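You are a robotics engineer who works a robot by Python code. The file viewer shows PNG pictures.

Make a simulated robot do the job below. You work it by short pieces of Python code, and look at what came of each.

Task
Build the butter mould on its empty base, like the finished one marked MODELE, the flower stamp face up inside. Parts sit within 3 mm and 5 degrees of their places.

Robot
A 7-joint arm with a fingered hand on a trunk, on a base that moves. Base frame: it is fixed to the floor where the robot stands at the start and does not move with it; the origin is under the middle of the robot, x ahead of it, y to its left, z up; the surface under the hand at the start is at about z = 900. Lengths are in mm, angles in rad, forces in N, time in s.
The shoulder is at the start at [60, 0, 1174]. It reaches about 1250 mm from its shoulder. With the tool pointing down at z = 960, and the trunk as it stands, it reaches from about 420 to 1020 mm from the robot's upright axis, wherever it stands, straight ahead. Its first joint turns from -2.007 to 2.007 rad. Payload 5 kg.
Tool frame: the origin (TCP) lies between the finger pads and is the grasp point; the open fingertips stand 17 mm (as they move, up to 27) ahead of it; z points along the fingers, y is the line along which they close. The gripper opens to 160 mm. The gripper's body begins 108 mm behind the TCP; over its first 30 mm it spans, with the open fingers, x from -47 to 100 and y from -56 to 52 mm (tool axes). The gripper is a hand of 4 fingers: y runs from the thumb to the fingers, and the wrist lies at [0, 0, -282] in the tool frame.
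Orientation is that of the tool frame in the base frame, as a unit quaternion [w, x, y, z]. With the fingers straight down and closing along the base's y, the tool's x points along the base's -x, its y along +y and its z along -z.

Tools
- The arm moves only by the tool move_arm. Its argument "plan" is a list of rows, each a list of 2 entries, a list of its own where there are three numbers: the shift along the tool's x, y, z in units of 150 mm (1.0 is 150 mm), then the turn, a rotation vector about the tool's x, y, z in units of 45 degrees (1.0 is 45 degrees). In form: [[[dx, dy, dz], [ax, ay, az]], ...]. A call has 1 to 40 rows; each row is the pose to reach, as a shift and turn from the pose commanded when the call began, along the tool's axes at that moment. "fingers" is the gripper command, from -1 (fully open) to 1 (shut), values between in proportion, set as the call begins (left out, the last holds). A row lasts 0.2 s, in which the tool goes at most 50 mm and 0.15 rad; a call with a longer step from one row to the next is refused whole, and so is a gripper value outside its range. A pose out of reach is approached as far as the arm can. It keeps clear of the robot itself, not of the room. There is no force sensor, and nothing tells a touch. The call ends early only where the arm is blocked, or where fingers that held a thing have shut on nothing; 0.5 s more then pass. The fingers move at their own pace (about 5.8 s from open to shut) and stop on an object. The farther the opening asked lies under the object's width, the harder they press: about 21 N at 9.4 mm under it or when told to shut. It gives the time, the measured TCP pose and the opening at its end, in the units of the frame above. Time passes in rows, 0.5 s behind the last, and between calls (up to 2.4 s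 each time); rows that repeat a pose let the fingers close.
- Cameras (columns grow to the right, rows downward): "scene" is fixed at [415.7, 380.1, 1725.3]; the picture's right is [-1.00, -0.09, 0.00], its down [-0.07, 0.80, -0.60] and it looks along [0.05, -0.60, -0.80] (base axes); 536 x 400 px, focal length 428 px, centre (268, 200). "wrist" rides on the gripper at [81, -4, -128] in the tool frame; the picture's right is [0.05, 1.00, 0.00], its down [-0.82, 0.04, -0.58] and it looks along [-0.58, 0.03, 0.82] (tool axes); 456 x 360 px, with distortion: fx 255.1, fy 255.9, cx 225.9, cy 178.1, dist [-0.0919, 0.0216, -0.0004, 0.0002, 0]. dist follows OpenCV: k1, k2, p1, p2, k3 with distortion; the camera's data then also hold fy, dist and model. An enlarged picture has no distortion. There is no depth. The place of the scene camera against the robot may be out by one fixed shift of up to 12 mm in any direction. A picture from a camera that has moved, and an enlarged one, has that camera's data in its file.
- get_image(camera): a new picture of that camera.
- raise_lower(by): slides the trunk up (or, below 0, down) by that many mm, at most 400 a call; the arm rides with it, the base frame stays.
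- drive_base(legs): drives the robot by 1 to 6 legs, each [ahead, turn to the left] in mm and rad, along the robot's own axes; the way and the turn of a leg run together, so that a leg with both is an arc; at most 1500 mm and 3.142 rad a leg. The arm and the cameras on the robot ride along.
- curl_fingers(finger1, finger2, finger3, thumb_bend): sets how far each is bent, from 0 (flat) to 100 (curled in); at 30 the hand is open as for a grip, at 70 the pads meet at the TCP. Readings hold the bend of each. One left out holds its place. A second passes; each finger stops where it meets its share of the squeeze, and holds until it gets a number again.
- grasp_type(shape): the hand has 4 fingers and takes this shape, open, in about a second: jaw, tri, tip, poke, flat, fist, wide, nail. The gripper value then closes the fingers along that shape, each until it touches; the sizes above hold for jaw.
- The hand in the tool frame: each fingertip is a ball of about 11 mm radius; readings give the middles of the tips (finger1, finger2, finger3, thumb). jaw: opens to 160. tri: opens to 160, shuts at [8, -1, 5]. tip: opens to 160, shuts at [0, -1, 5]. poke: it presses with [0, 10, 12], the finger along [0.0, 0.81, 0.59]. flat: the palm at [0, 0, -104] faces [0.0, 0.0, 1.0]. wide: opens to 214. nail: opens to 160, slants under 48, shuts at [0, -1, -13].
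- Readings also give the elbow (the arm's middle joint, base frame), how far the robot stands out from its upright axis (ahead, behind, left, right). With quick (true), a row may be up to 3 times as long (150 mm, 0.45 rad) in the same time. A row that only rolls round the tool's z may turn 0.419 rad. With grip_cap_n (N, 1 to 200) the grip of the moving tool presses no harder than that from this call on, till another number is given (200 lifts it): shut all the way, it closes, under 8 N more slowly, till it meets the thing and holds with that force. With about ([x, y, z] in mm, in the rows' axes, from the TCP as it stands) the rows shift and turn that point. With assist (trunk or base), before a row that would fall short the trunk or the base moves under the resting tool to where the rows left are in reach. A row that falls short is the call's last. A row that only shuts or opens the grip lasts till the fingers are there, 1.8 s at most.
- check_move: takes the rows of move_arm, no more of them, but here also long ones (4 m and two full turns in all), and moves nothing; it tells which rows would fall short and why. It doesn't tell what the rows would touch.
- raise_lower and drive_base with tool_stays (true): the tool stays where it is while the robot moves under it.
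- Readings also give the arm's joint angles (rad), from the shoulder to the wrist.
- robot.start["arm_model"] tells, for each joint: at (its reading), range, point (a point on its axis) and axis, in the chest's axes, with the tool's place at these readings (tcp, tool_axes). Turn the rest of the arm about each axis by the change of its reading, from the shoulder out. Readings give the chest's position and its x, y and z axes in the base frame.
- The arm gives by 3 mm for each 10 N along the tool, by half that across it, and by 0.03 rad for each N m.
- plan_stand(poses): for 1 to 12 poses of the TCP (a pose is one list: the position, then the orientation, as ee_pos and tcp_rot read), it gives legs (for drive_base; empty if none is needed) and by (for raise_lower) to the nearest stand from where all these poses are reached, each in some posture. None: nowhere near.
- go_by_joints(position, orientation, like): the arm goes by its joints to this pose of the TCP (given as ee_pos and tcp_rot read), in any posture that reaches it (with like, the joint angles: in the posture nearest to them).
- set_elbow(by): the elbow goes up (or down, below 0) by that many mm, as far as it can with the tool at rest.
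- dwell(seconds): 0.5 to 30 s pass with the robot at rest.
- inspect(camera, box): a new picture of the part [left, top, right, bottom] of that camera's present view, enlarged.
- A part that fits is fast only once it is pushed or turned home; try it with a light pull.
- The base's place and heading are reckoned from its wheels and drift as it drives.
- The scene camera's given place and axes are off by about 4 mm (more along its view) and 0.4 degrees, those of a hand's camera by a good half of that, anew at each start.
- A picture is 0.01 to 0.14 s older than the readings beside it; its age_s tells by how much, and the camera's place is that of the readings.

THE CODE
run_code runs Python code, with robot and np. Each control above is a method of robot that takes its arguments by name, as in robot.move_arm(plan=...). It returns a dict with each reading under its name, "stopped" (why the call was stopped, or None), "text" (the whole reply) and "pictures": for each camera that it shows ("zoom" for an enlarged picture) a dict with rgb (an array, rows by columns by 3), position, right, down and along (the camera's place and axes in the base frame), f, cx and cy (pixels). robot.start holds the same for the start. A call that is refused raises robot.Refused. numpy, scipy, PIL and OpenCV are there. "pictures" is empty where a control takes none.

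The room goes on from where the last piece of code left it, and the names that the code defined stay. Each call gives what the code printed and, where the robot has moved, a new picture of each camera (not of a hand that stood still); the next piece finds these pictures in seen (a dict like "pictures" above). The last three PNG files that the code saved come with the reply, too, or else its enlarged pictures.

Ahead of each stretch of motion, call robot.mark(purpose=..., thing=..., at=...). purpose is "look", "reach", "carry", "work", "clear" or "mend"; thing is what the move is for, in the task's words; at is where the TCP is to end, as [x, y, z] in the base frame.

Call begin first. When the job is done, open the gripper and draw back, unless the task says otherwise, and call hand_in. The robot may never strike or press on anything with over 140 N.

Request:
begin()

```text
The code runs in /workdir/runs/start0.
clock: 0.0
ee_pos: [613.6, -177.1, 1208.4]
tcp_rot: [0.0, 0.0, 1.0, 0.001]
grip_width: 159.8
shape: jaw
bend: [30.0, 30.0, 30.0, 30.0]
fingertips: [[30.5, 90.1, 7.9], [-0.4, 90.4, 7.2], [-30.6, 89.9, 7.1], [0.3, -91.8, 3.3]]
joint angles: [0.511, 0.218, 0.236, 1.81, -0.054, 1.121, -1.827]
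elbow: [197.7, -65.2, 1652.3]
trunk travel left (down, up): [-529.0, 461.0]
robot x, y, heading: [-1.8, -0.6, 0.0]
stands out: [672.0, 310.0, 350.0, 350.0]
chest position: [0.7, 0.5, 1173.8]
chest axes: [[1.0, 0.0, -0.0001], [0.0, 1.0, 0.0], [0.0001, 0.0, 1.0]]
at 0 s; pictures: scene, wrist
```

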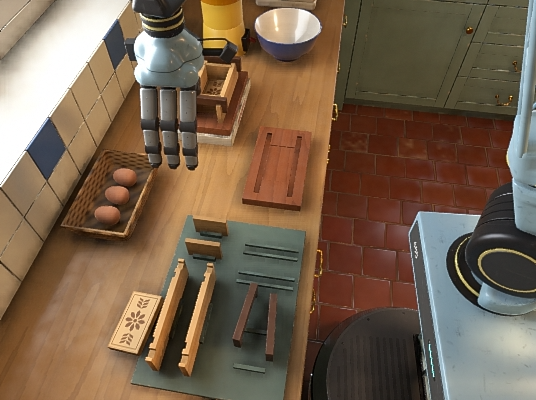

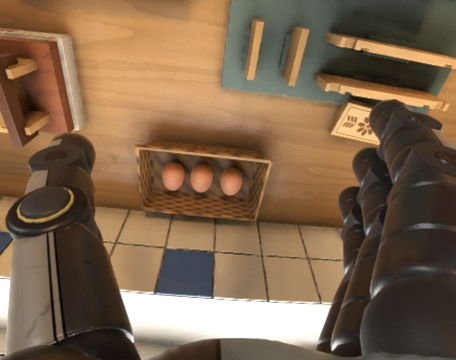

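```python
from PIL import Image
import cv2
print(robot.start.keys())
print(robot.start['arm_model'])
for k,v in robot.start['pictures'].items():
    print(k,{a:b for a,b in v.items() if a!='rgb'})
def zoom(cam,box,name):
    r=robot.inspect(camera=cam,box=box)
    p=r['pictures']['zoom']
    Image.fromarray(p['rgb']).save(name+'.png')
    print(name,p['rgb'].shape,{a:b for a,b in p.items() if a!='rgb'})
    return p
z1=zoom('scene',[100,200,320,400],'z1')
z2=zoom('scene',[170,30,290,150],'z2')
z3=zoom('scene',[220,110,330,220],'z3')
```

```text
dict_keys(['stopped', 'text', 'clock', 'ee_pos', 'tcp_rot', 'grip_width', 'shape', 'bend', 'fingertips', 'joint angles', 'elbow', 'trunk travel left (down, up)', 'robot x, y, heading', 'stands out', 'chest position', 'chest axes', 'pictures', 'arm_model'])
{'at': [0.51051, 0.21729, 0.2351, 1.81026, -0.05445, 1.12033, -1.82788], 'range': [[-1.95477, 1.95477], [-0.31416, 2.70526], [-2.56563, 2.56563], [0.03491, 2.56563], [-2.86234, 2.86234], [-2.00713, 2.00713], [-3.00197, 3.00197]], 'point': [[59.9, 0.0, -99.9], [59.9, 0.0, 0.1], [88.1, -15.8, 146.3], [194.5, -63.9, 478.5], [340.5, -104.6, 453.1], [613.4, -176.2, 316.8], [613.4, -176.1, 246.8]], 'axis': [[0.0001, 0.0, -1.0], [0.4887, 0.8725, 0.0], [0.188, -0.1054, 0.9765], [0.2768, 0.9596, 0.0502], [0.8709, -0.2284, -0.4352], [0.2542, 0.9671, 0.0012], [0.0006, 0.0011, -1.0]], 'slides': [False, False, False, False, False, False, False], 'tcp': [613.5, -175.9, 35.1], 'tool_axes': [[-1.0, -0.0001, -0.0006], [-0.0001, 1.0, 0.0011], [0.0006, 0.0011, -1.0]]}
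scene {'position': array([ 415.7,  380.1, 1725.3]), 'right': array([-0.9963, -0.0865,  0.    ]), 'down': array([-0.0692,  0.7972, -0.5997]), 'along': array([ 0.0519, -0.5974, -0.8002]), 'f': 427.7, 'cx': 268.0, 'cy': 200.0, 'age_s': 0.107}
wrist {'position': array([ 532.3, -180. , 1336.4]), 'right': array([-0.0533,  0.9986,  0.0022]), 'down': array([0.8152, 0.0423, 0.5776]), 'along': array([ 0.5767,  0.0326, -0.8163]), 'f': 255.1, 'cx': 225.9, 'cy': 178.1, 'fy': 255.9, 'dist': array([-0.0919,  0.0216, -0.0004,  0.0002,  0.    ]), 'model': 'radial', 'age_s': 0.097}
z1 (400, 536, 3) {'position': array([ 415.7,  380.1, 1725.3]), 'right': array([-0.9963, -0.0865,  0.    ]), 'down': array([-0.0692,  0.7972, -0.5997]), 'along': array([ 0.0519, -0.5974, -0.8002]), 'f': 855.4, 'cx': 384.0, 'cy': 0.0, 'age_s': 0.107}
z2 (400, 536, 3) {'position': array([ 415.7,  380.1, 1725.3]), 'right': array([-0.9963, -0.0865,  0.    ]), 'down': array([-0.0692,  0.7972, -0.5997]), 'along': array([ 0.0519, -0.5974, -0.8002]), 'f': 1425.6, 'cx': 394.7, 'cy': 566.7, 'age_s': 0.107}
z3 (400, 536, 3) {'position': array([ 415.7,  380.1, 1725.3]), 'right': array([-0.9963, -0.0865,  0.    ]), 'down': array([-0.0692,  0.7972, -0.5997]), 'along': array([ 0.0519, -0.5974, -0.8002]), 'f': 1555.2, 'cx': 242.5, 'cy': 327.3, 'age_s': 0.107}
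at 0 s; pictures: z1.png, z2.png, z3.png
```

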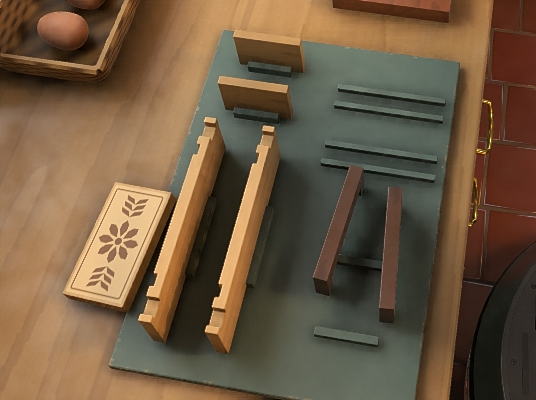

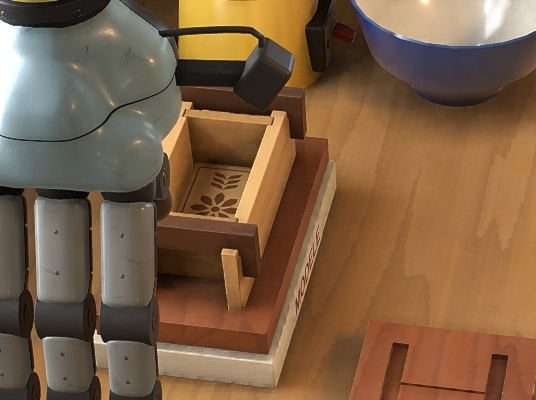

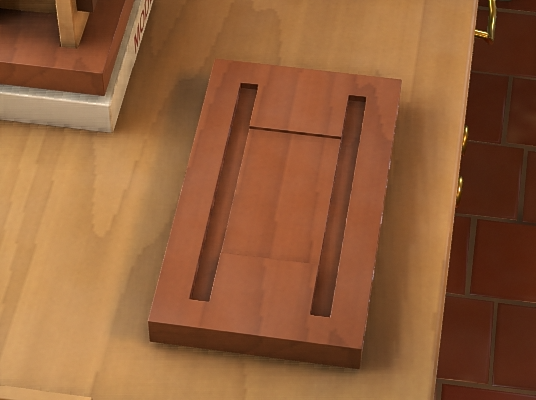

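```python
def zoom(cam,box,name,scale=2,pr=False):
    r=robot.inspect(camera=cam,box=box)
    p=r['pictures']['zoom']
    im=Image.fromarray(p['rgb'])
    if scale!=1: im=im.resize((im.width*scale,im.height*scale),Image.LANCZOS)
    im.save(name+'.png')
    print(name,p['rgb'].shape,p['f'],p['cx'],p['cy'])
    return p
za=zoom('scene',[185,45,275,112],'za')
zb=zoom('scene',[175,85,265,152],'zb')
zc=zoom('scene',[215,275,335,365],'zc')
```

```text
za (400, 536, 3) 2547.1 494.3 923.6
zb (400, 536, 3) 2547.1 553.9 685.4
zc (400, 536, 3) 1900.8 236.9 -333.3
at 0 s; pictures: za.png, zb.png, zc.png
```

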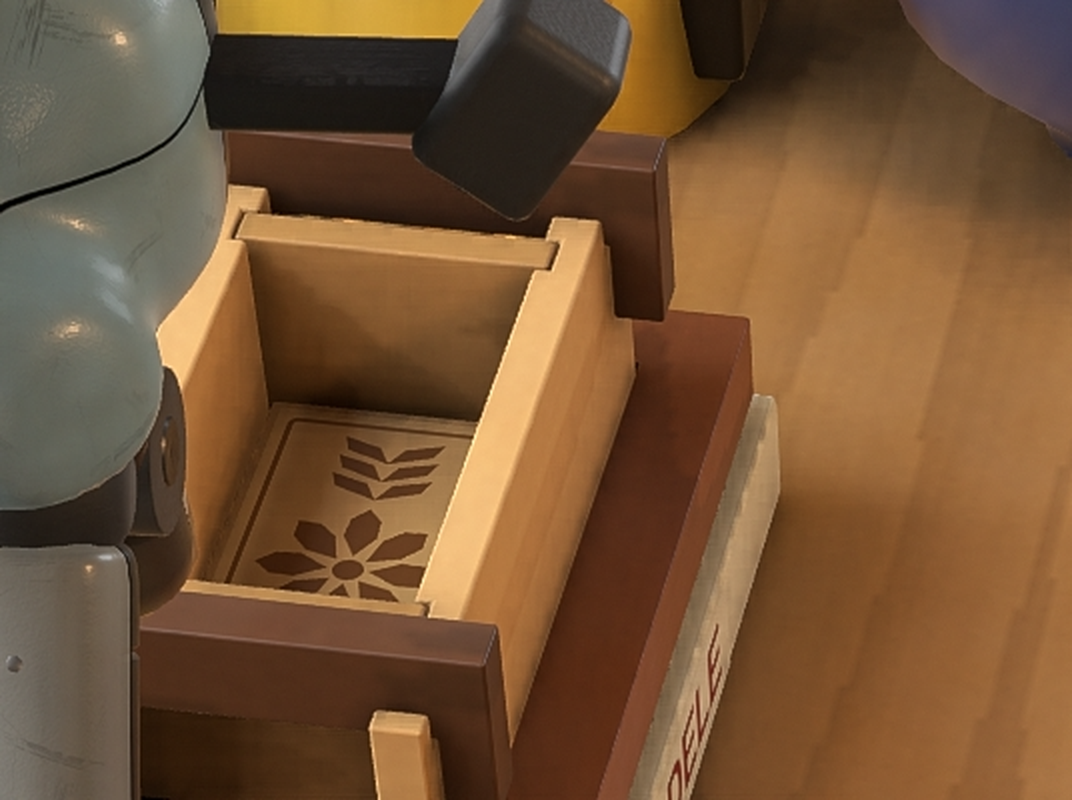

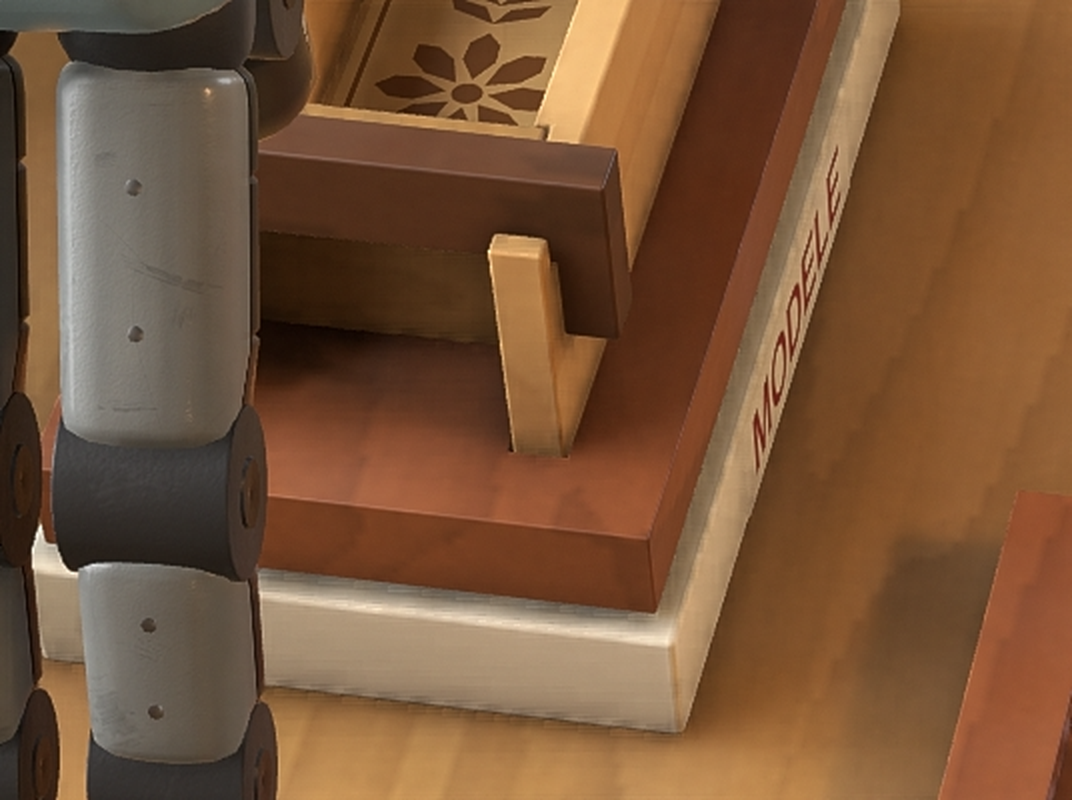

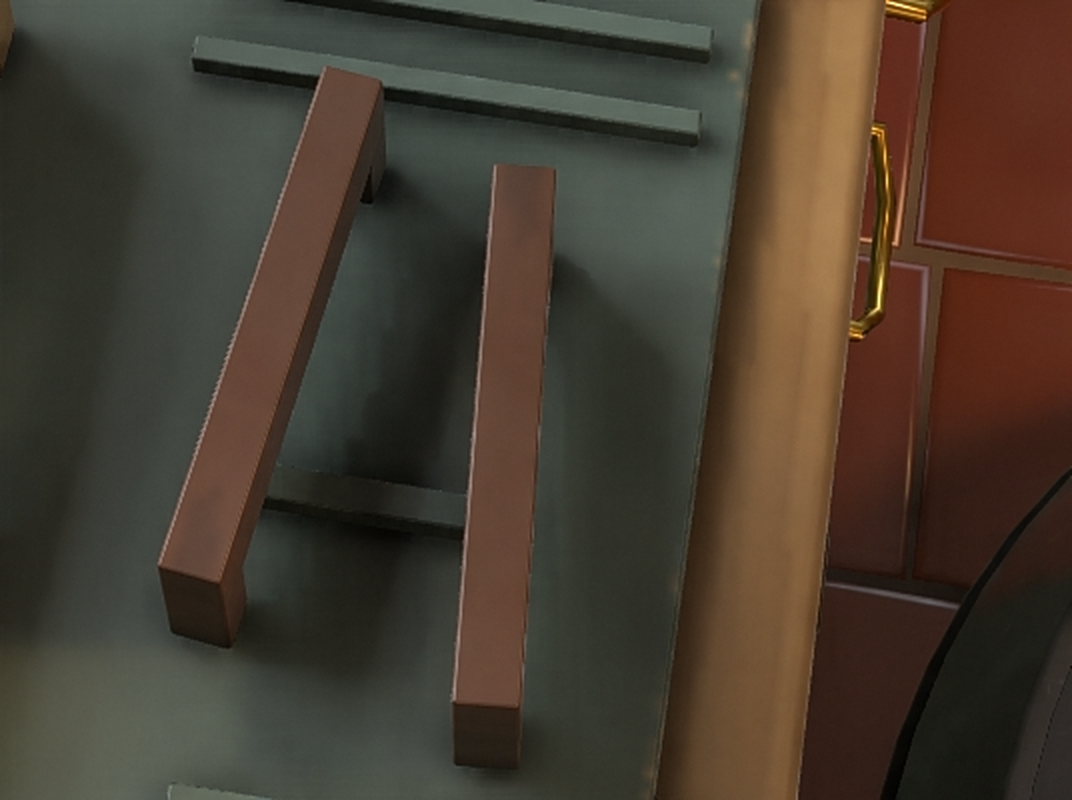

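```python
zd=zoom('scene',[130,315,220,382],'zd')
ze=zoom('scene',[150,250,240,317],'ze')
zf=zoom('scene',[165,205,255,272],'zf')
```

```text
zd (400, 536, 3) 2547.1 821.9 -684.4
ze (400, 536, 3) 2547.1 702.8 -297.3
zf (400, 536, 3) 2547.1 613.4 -29.3
at 0 s; pictures: zd.png, ze.png, zf.png
```

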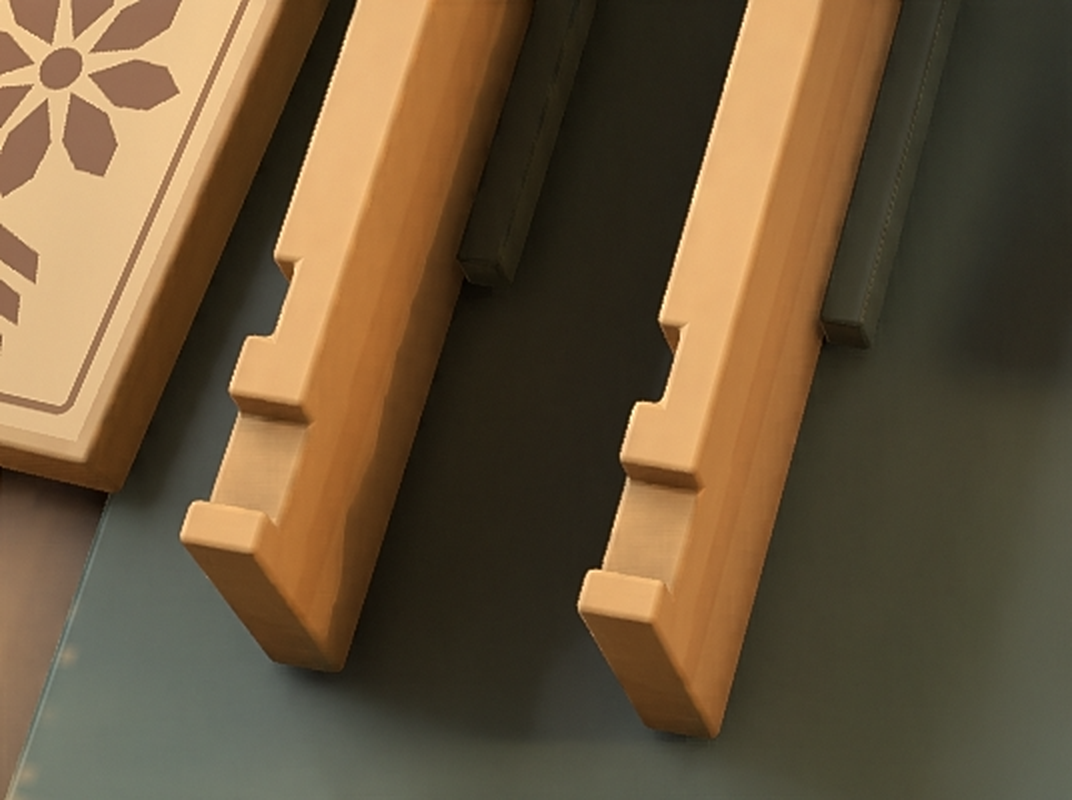

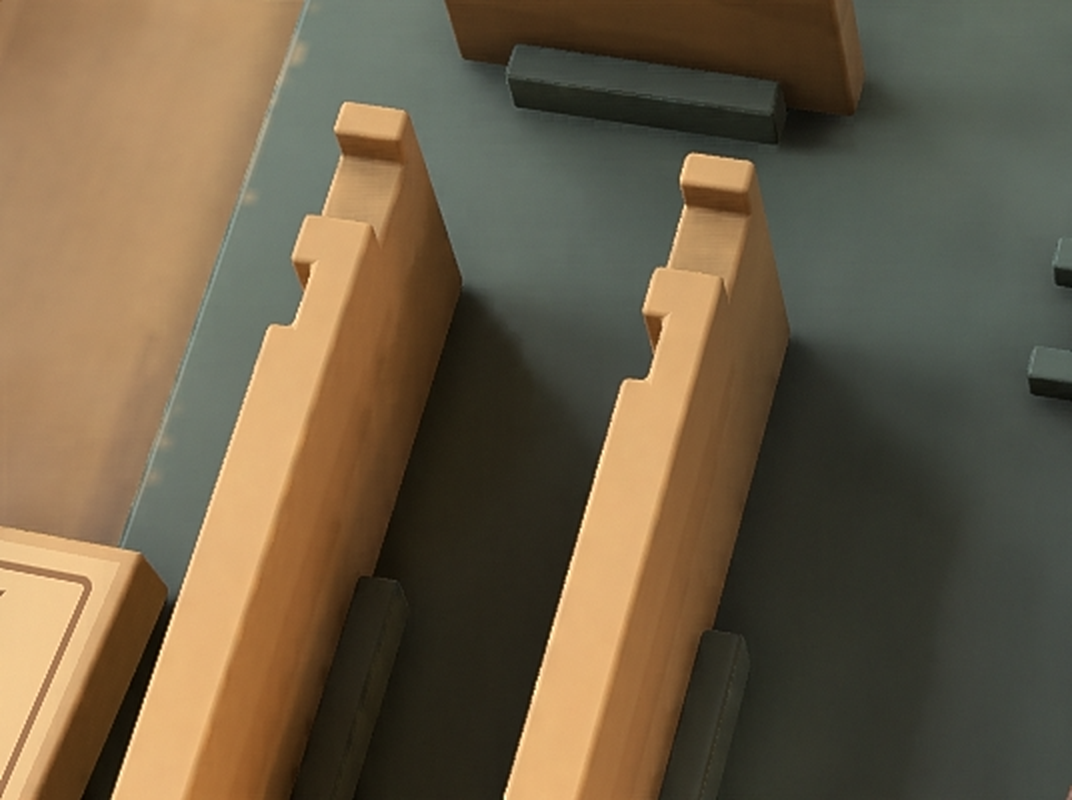

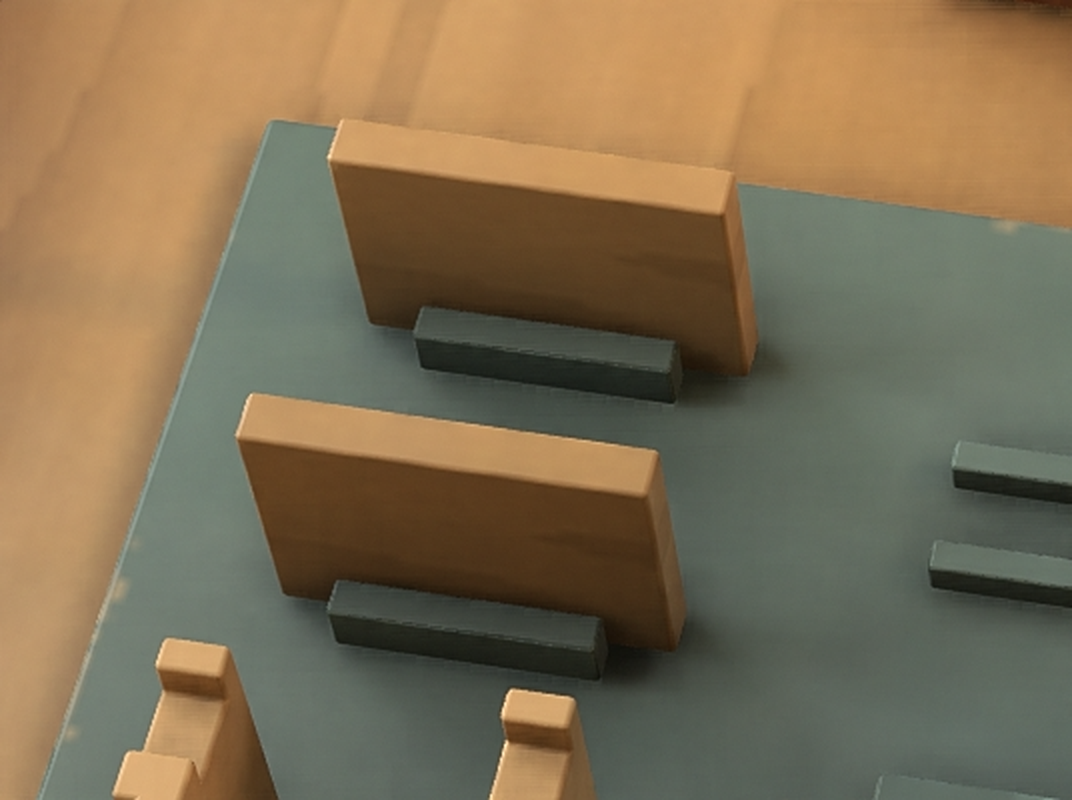

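```python
wa=zoom('wrist',[0,20,120,150],'wa')
wb=zoom('wrist',[225,0,345,100],'wb')
wc=zoom('wrist',[305,15,456,145],'wc')
```

```text
wa (360, 456, 3) 637.8 636.7 430.6
wb (360, 456, 3) 834.4 22.7 616.2
wc (360, 456, 3) 634.2 -177.4 442.3
at 0 s; pictures: wa.png, wb.png, wc.png
```

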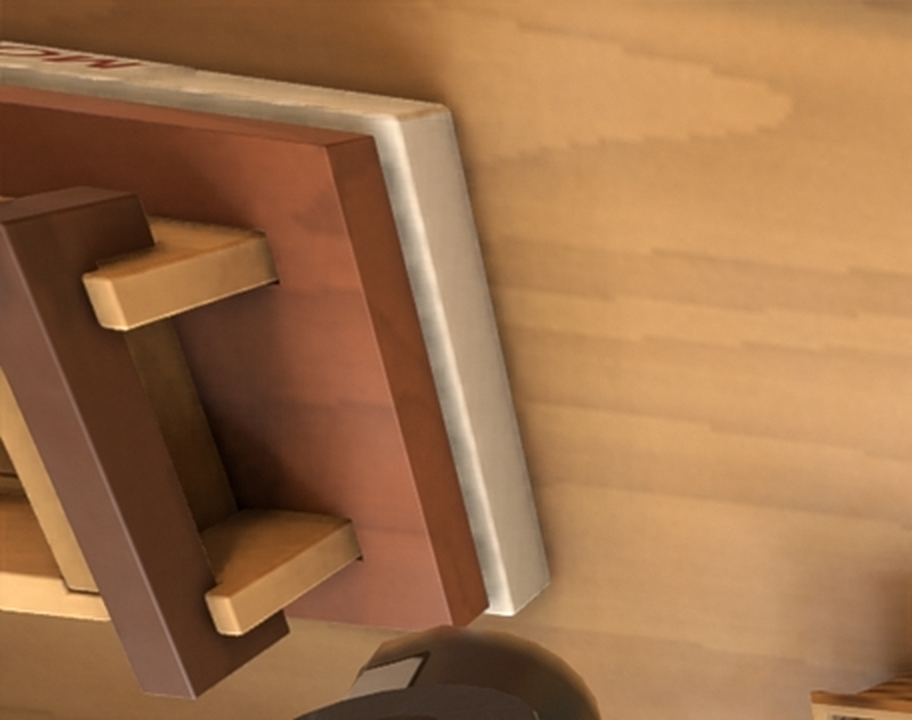

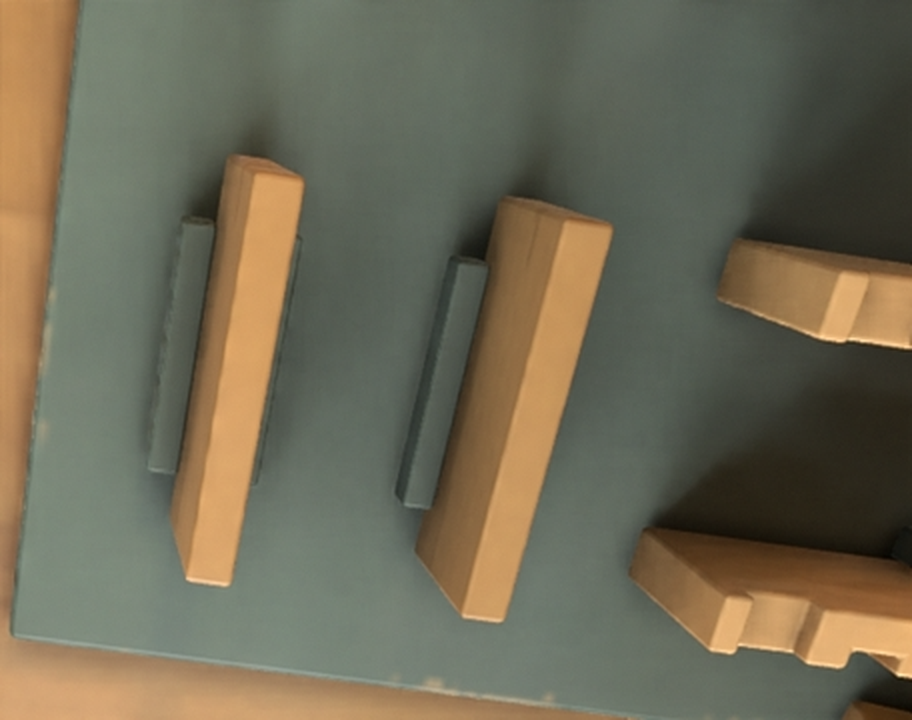

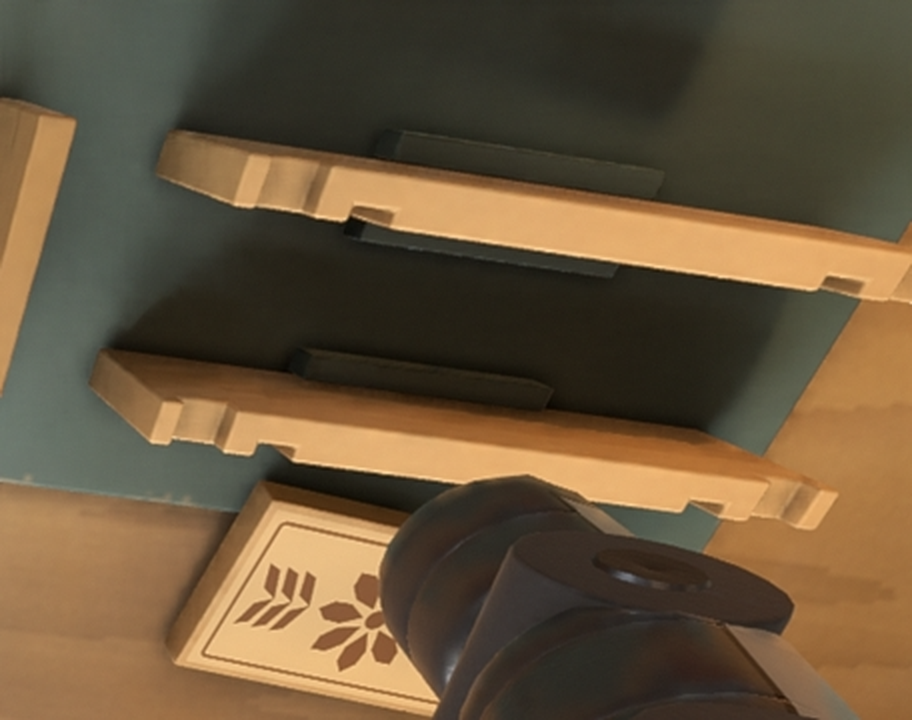

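```python
import time, pickle
from scipy.spatial.transform import Rotation as Rot
def mosaic(cam,box,F=None,k=6):
    W,H=(536,400) if cam=='scene' else (456,360)
    f0=427.7 if cam=='scene' else 255.1
    tw,th=W/k,H/k
    F=F or f0*k
    nx=max(1,int(np.ceil((box[2]-box[0]-tw)/(tw*0.9)))+1); ny=max(1,int(np.ceil((box[3]-box[1]-th)/(th*0.9)))+1)
    tiles=[]
    for y in np.linspace(box[1],max(box[1],box[3]-th),ny):
        for x in np.linspace(box[0],max(box[0],box[2]-tw),nx):
            b=[int(round(x)),int(round(y)),min(W,int(round(x+tw))),min(H,int(round(y+th)))]
            r=robot.inspect(camera=cam,box=b)
            tiles.append(r['pictures']['zoom'])
    u0=min((-0.5-t['cx'])/t['f'] for t in tiles); u1=max((t['rgb'].shape[1]-t['cx'])/t['f'] for t in tiles)
    v0=min((-0.5-t['cy'])/t['f'] for t in tiles); v1=max((t['rgb'].shape[0]-t['cy'])/t['f'] for t in tiles)
    cx,cy=round(-u0*F),round(-v0*F); w,h=int(u1*F+cx),int(v1*F+cy)
    acc=np.zeros((h,w,3),np.float32); wt=np.zeros((h,w),np.float32)
    for t in tiles:
        s=F/t['f']
        # continuous coords: pixel centre at i+0.5
        M=np.array([[s,0,cx-0.5+s*(0.5-t['cx'])],[0,s,cy-0.5+s*(0.5-t['cy'])]])
        hh,ww=t['rgb'].shape[:2]
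        m=np.minimum.outer(np.minimum(np.arange(hh),np.arange(hh)[::-1]),np.minimum(np.arange(ww),np.arange(ww)[::-1])).astype(np.float32)
        m=np.clip(m-1,0,20)
        mw=cv2.warpAffine(m,M,(w,h))
        acc+=cv2.warpAffine(t['rgb'].astype(np.float32),M,(w,h),flags=cv2.INTER_CUBIC)*mw[...,None]; wt+=mw
    img=np.clip(acc/np.maximum(wt,1e-6)[...,None],0,255).astype(np.uint8)
    t=tiles[0]
    return dict(rgb=img,position=np.array(t['position']),right=np.array(t['right']),down=np.array(t['down']),along=np.array(t['along']),f=F,cx=cx,cy=cy,cam=cam,rd={a:b for a,b in r.items() if a not in('pictures','text')})
t0=time.time()
S0=mosaic('scene',[95,30,325,400])
print(time.time()-t0,S0['rgb'].shape,S0['cx'],S0['cy'],S0['rd'])
W0=mosaic('wrist',[0,0,456,160],k=4)
print(time.time()-t0,W0['rgb'].shape,W0['cx'],W0['cy'])
Image.fromarray(S0['rgb']).save('S0.png');Image.fromarray(W0['rgb']).save('W0.png')
```

```text
11.105448484420776 (2221, 1385, 3) 1041 1021 {'stopped': None, '5.97 times; it has an f, cx and cy of its own': ''}
16.320411205291748 (717, 2004, 3) 993 781
at 0 s; pictures: none, as the robot has not moved
```

View /workdir/runs/start0/S0.png

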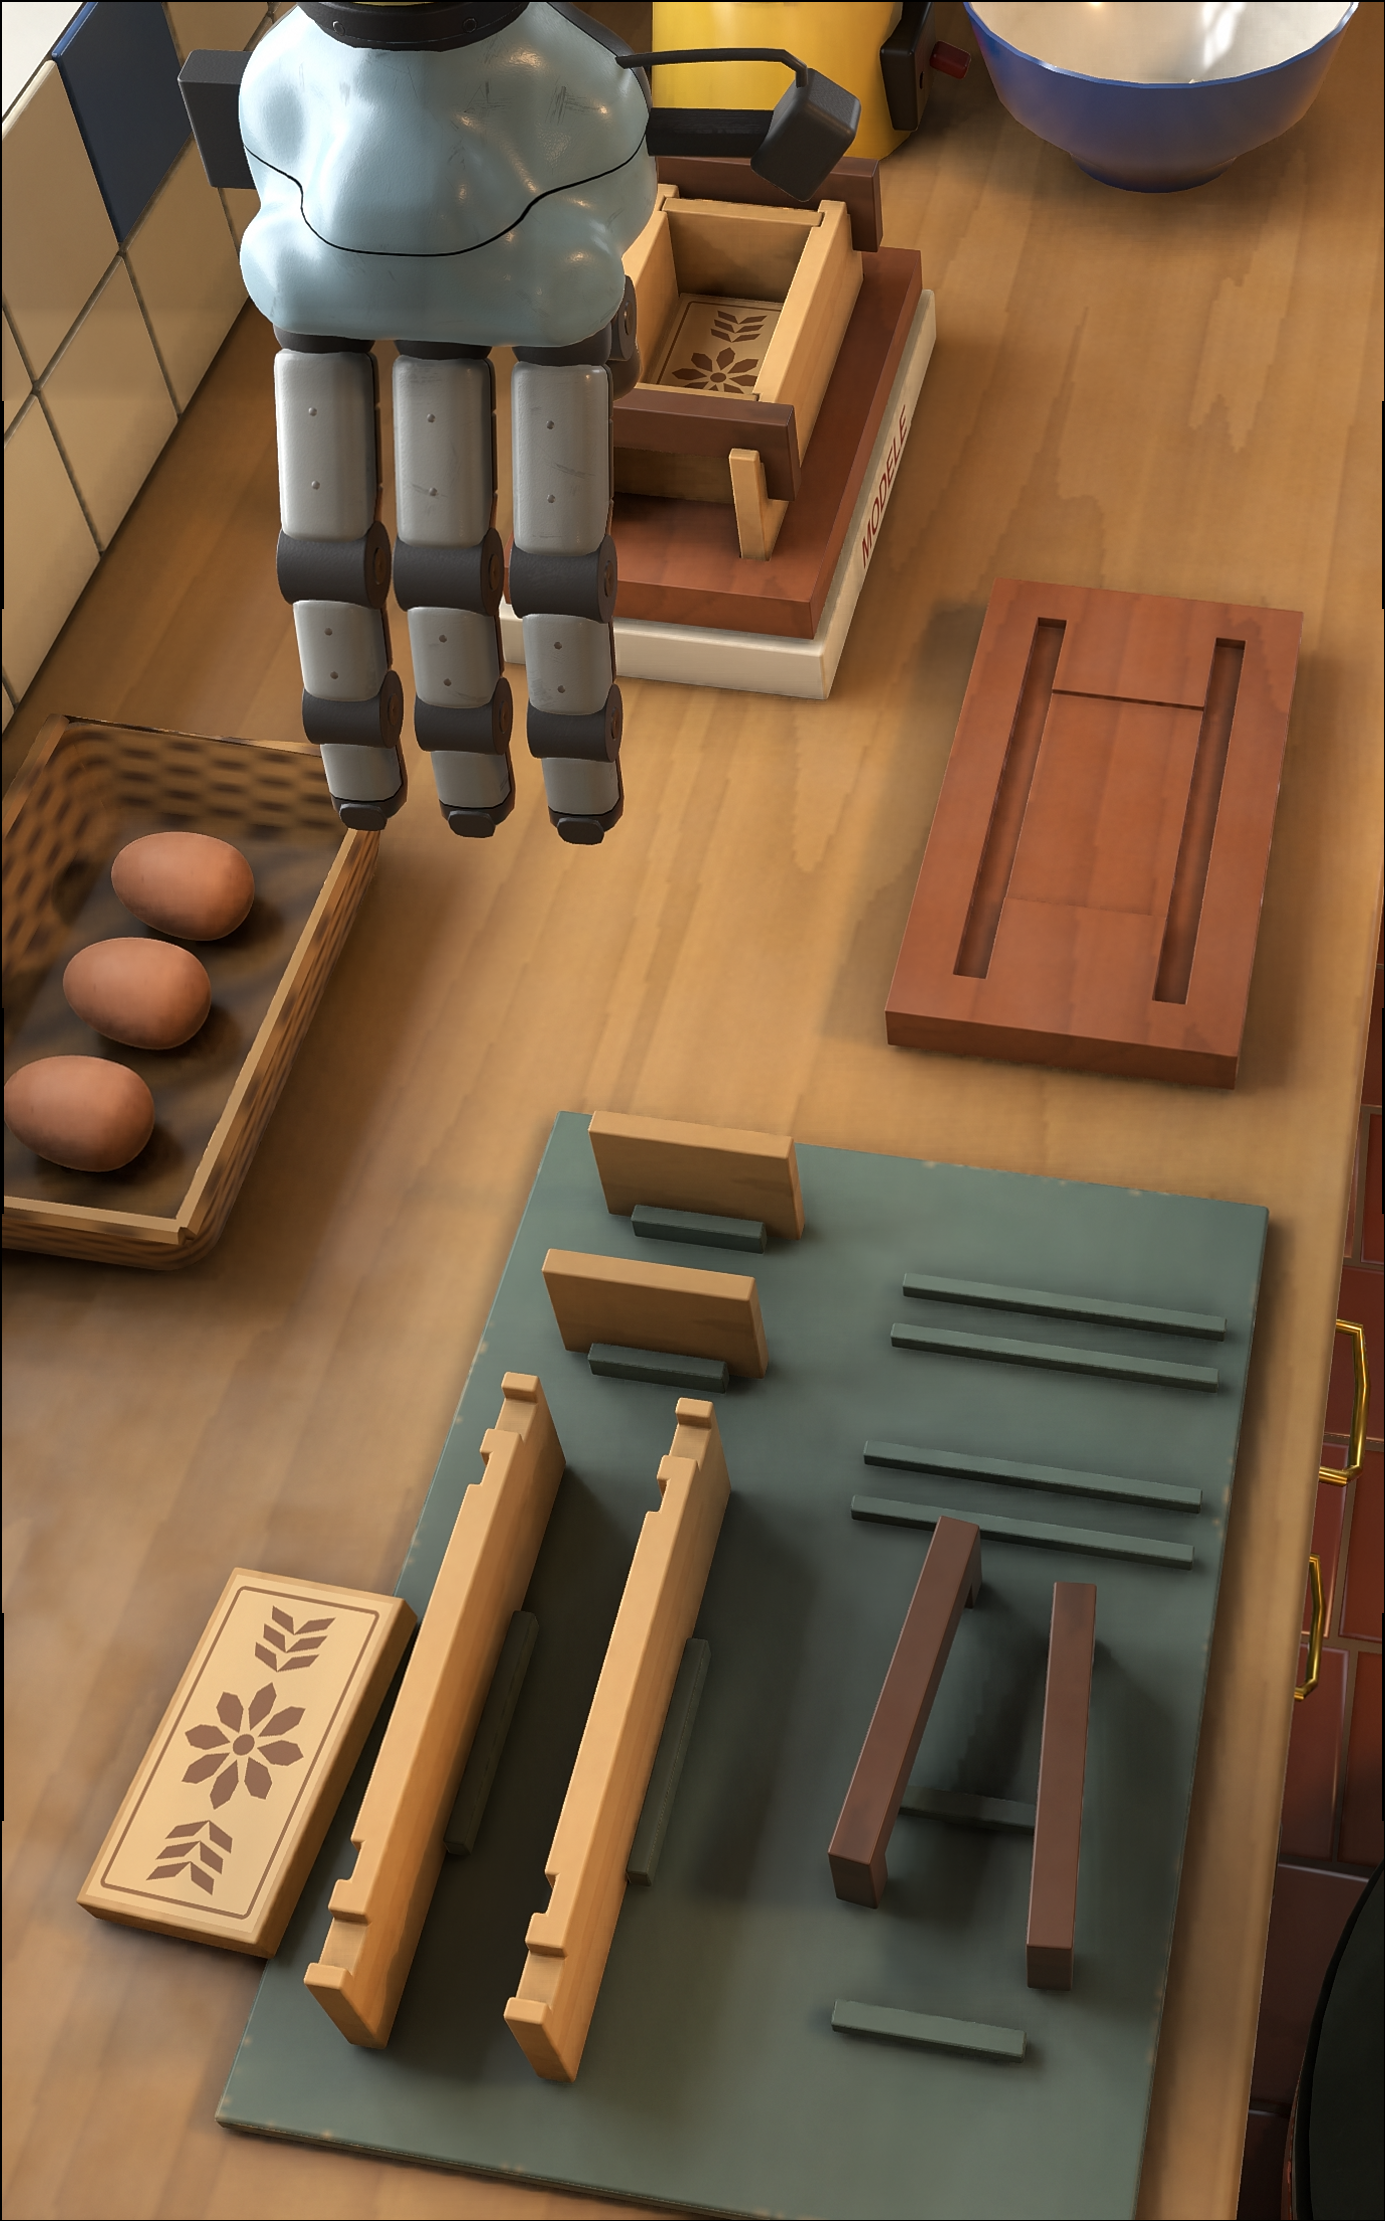

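View /workdir/runs/start0/W0.png

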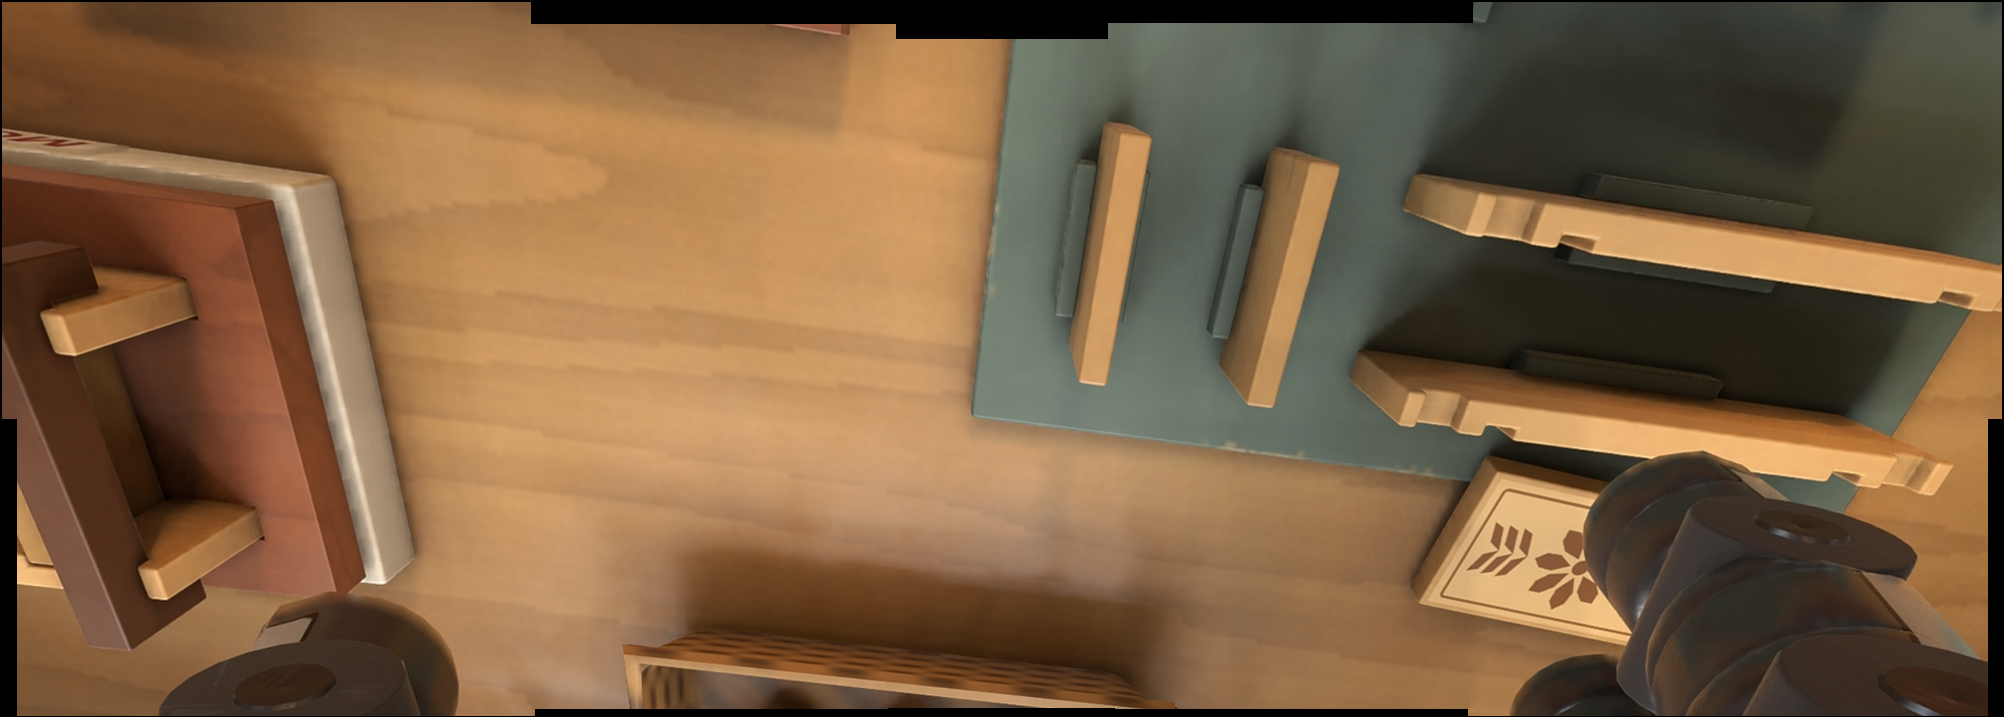

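```python
np.set_printoptions(precision=2,suppress=True,linewidth=160)
def ray(P,u,v):
    d=P['along']+P['right']*(u+0.5-P['cx'])/P['f']+P['down']*(v+0.5-P['cy'])/P['f']
    return d/np.linalg.norm(d)
def onz(P,u,v,z):
    d=ray(P,u,v); return P['position']+d*(z-P['position'][2])/d[2]
def proj(P,X):
    X=np.atleast_2d(X)-P['position']
    z=X@P['along']
    return np.stack([X@P['right']/z*P['f']+P['cx']-0.5,X@P['down']/z*P['f']+P['cy']-0.5],-1)
def tri(obs):
    A=np.zeros((3,3));b=np.zeros(3)
    for P,u,v in obs:
        d=ray(P,u,v);M=np.eye(3)-np.outer(d,d);A+=M;b+=M@P['position']
    X=np.linalg.solve(A,b)
    return X,[np.linalg.norm(np.cross(X-P['position'],ray(P,u,v))) for P,u,v in obs]
pairs={'matcorner':((559,1111),(973,414)),'E1 far-y':((594,1111),(1080,382)),'E1 far+y':((588,1132),(1106,384)),'E1 near+y':((786,1158),(1151,137)),
'E2 far-y':((549,1249),(1249,405)),'E2 near+y':((748,1301),(1340,165)),'A top':((506,1373),(1398,425)),'A top2':((304,1980),(1934,493)),'B top':((680,1398),(1470,233)),
'stamp':((234,1569),(1420,602)),'modelbase':((812,603),(236,209)),'plinth':((827,698),(333,178))}
for k,(a,b) in pairs.items():
    print(k,*tri([(S0,*a),(W0,*b)]))
for n,p in [('basebot1',(888,1043)),('basebot2',(1234,1088)),('stampbot',(273,1957)),('plinth',(827,698))]:
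    print(n,onz(S0,*p,900))
for p in [(886,1011),(1237,1057),(1303,612),(996,578),(954,973),(986,978),(1039,617),(1067,620),(1153,1000),(1186,1003),(1216,638),(1245,641),(1053,689),(1204,706),(1006,897),(1166,916)]:
    print(p,onz(S0,*p,920))
```

```text
matcorner [ 655.63 -180.73  892.46] [np.float64(0.2132282297942388), np.float64(0.2132282297944681)]
E1 far-y [ 625.96 -142.39  951.04] [np.float64(0.21511319832173972), np.float64(0.21511319832187634)]
E1 far+y [ 626.23 -132.9   951.15] [np.float64(0.11539667640235841), np.float64(0.11539667640230954)]
E1 near+y [ 551.12 -127.36  952.07] [np.float64(1.1439546257719266), np.float64(1.143954625772072)]
E2 far-y [629.75 -80.44 954.34] [np.float64(0.3753695047615374), np.float64(0.3753695047616005)]
E2 near+y [555.3  -65.78 954.04] [np.float64(1.0589158496003688), np.float64(1.0589158496006048)]
A top [632.36 -26.87 960.93] [np.float64(0.21015618904302413), np.float64(0.21015618904309666)]
A top2 [645.9  176.85 966.55] [np.float64(0.8188030559739319), np.float64(0.8188030559740609)]
B top [570.93 -21.5  962.94] [np.float64(0.668750754601597), np.float64(0.6687507546013931)]
stamp [724.72  27.69 907.22] [np.float64(0.38222328059222743), np.float64(0.3822232805922351)]
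modelbase [ 591.3  -450.99  913.55] [np.float64(0.1447200295670206), np.float64(0.1447200295668661)]
plinth [ 585.54 -439.29  865.13] [np.float64(0.4517842682049975), np.float64(0.4517842682051261)]
basebot1 [ 528.92 -219.59  900.  ]
basebot2 [ 390.37 -209.52  900.  ]
stampbot [678.6  152.85 900.  ]
plinth [ 579.07 -405.98  900.  ]
(886, 1011) [ 528.87 -220.5   920.  ]
(1237, 1057) [ 390.43 -210.07  920.  ]
(1303, 612) [ 371.14 -457.67  920.  ]
(996, 578) [ 509.44 -467.47  920.  ]
(954, 973) [ 504.24 -241.65  920.  ]
(986, 978) [ 491.32 -240.25  920.  ]
(1039, 617) [ 487.98 -444.36  920.  ]
(1067, 620) [ 475.43 -443.55  920.  ]
(1153, 1000) [ 424.58 -235.02  920.  ]
(1186, 1003) [ 411.54 -234.66  920.  ]
(1216, 638) [ 408.99 -438.03  920.  ]
(1245, 641) [ 396.16 -437.28  920.  ]
(1053, 689) [ 478.08 -400.77  920.  ]
(1204, 706) [ 412.27 -396.29  920.  ]
(1006, 897) [ 487.35 -282.44  920.  ]
(1166, 916) [ 421.92 -278.12  920.  ]
at 0 s; pictures: none, as the robot has not moved
```

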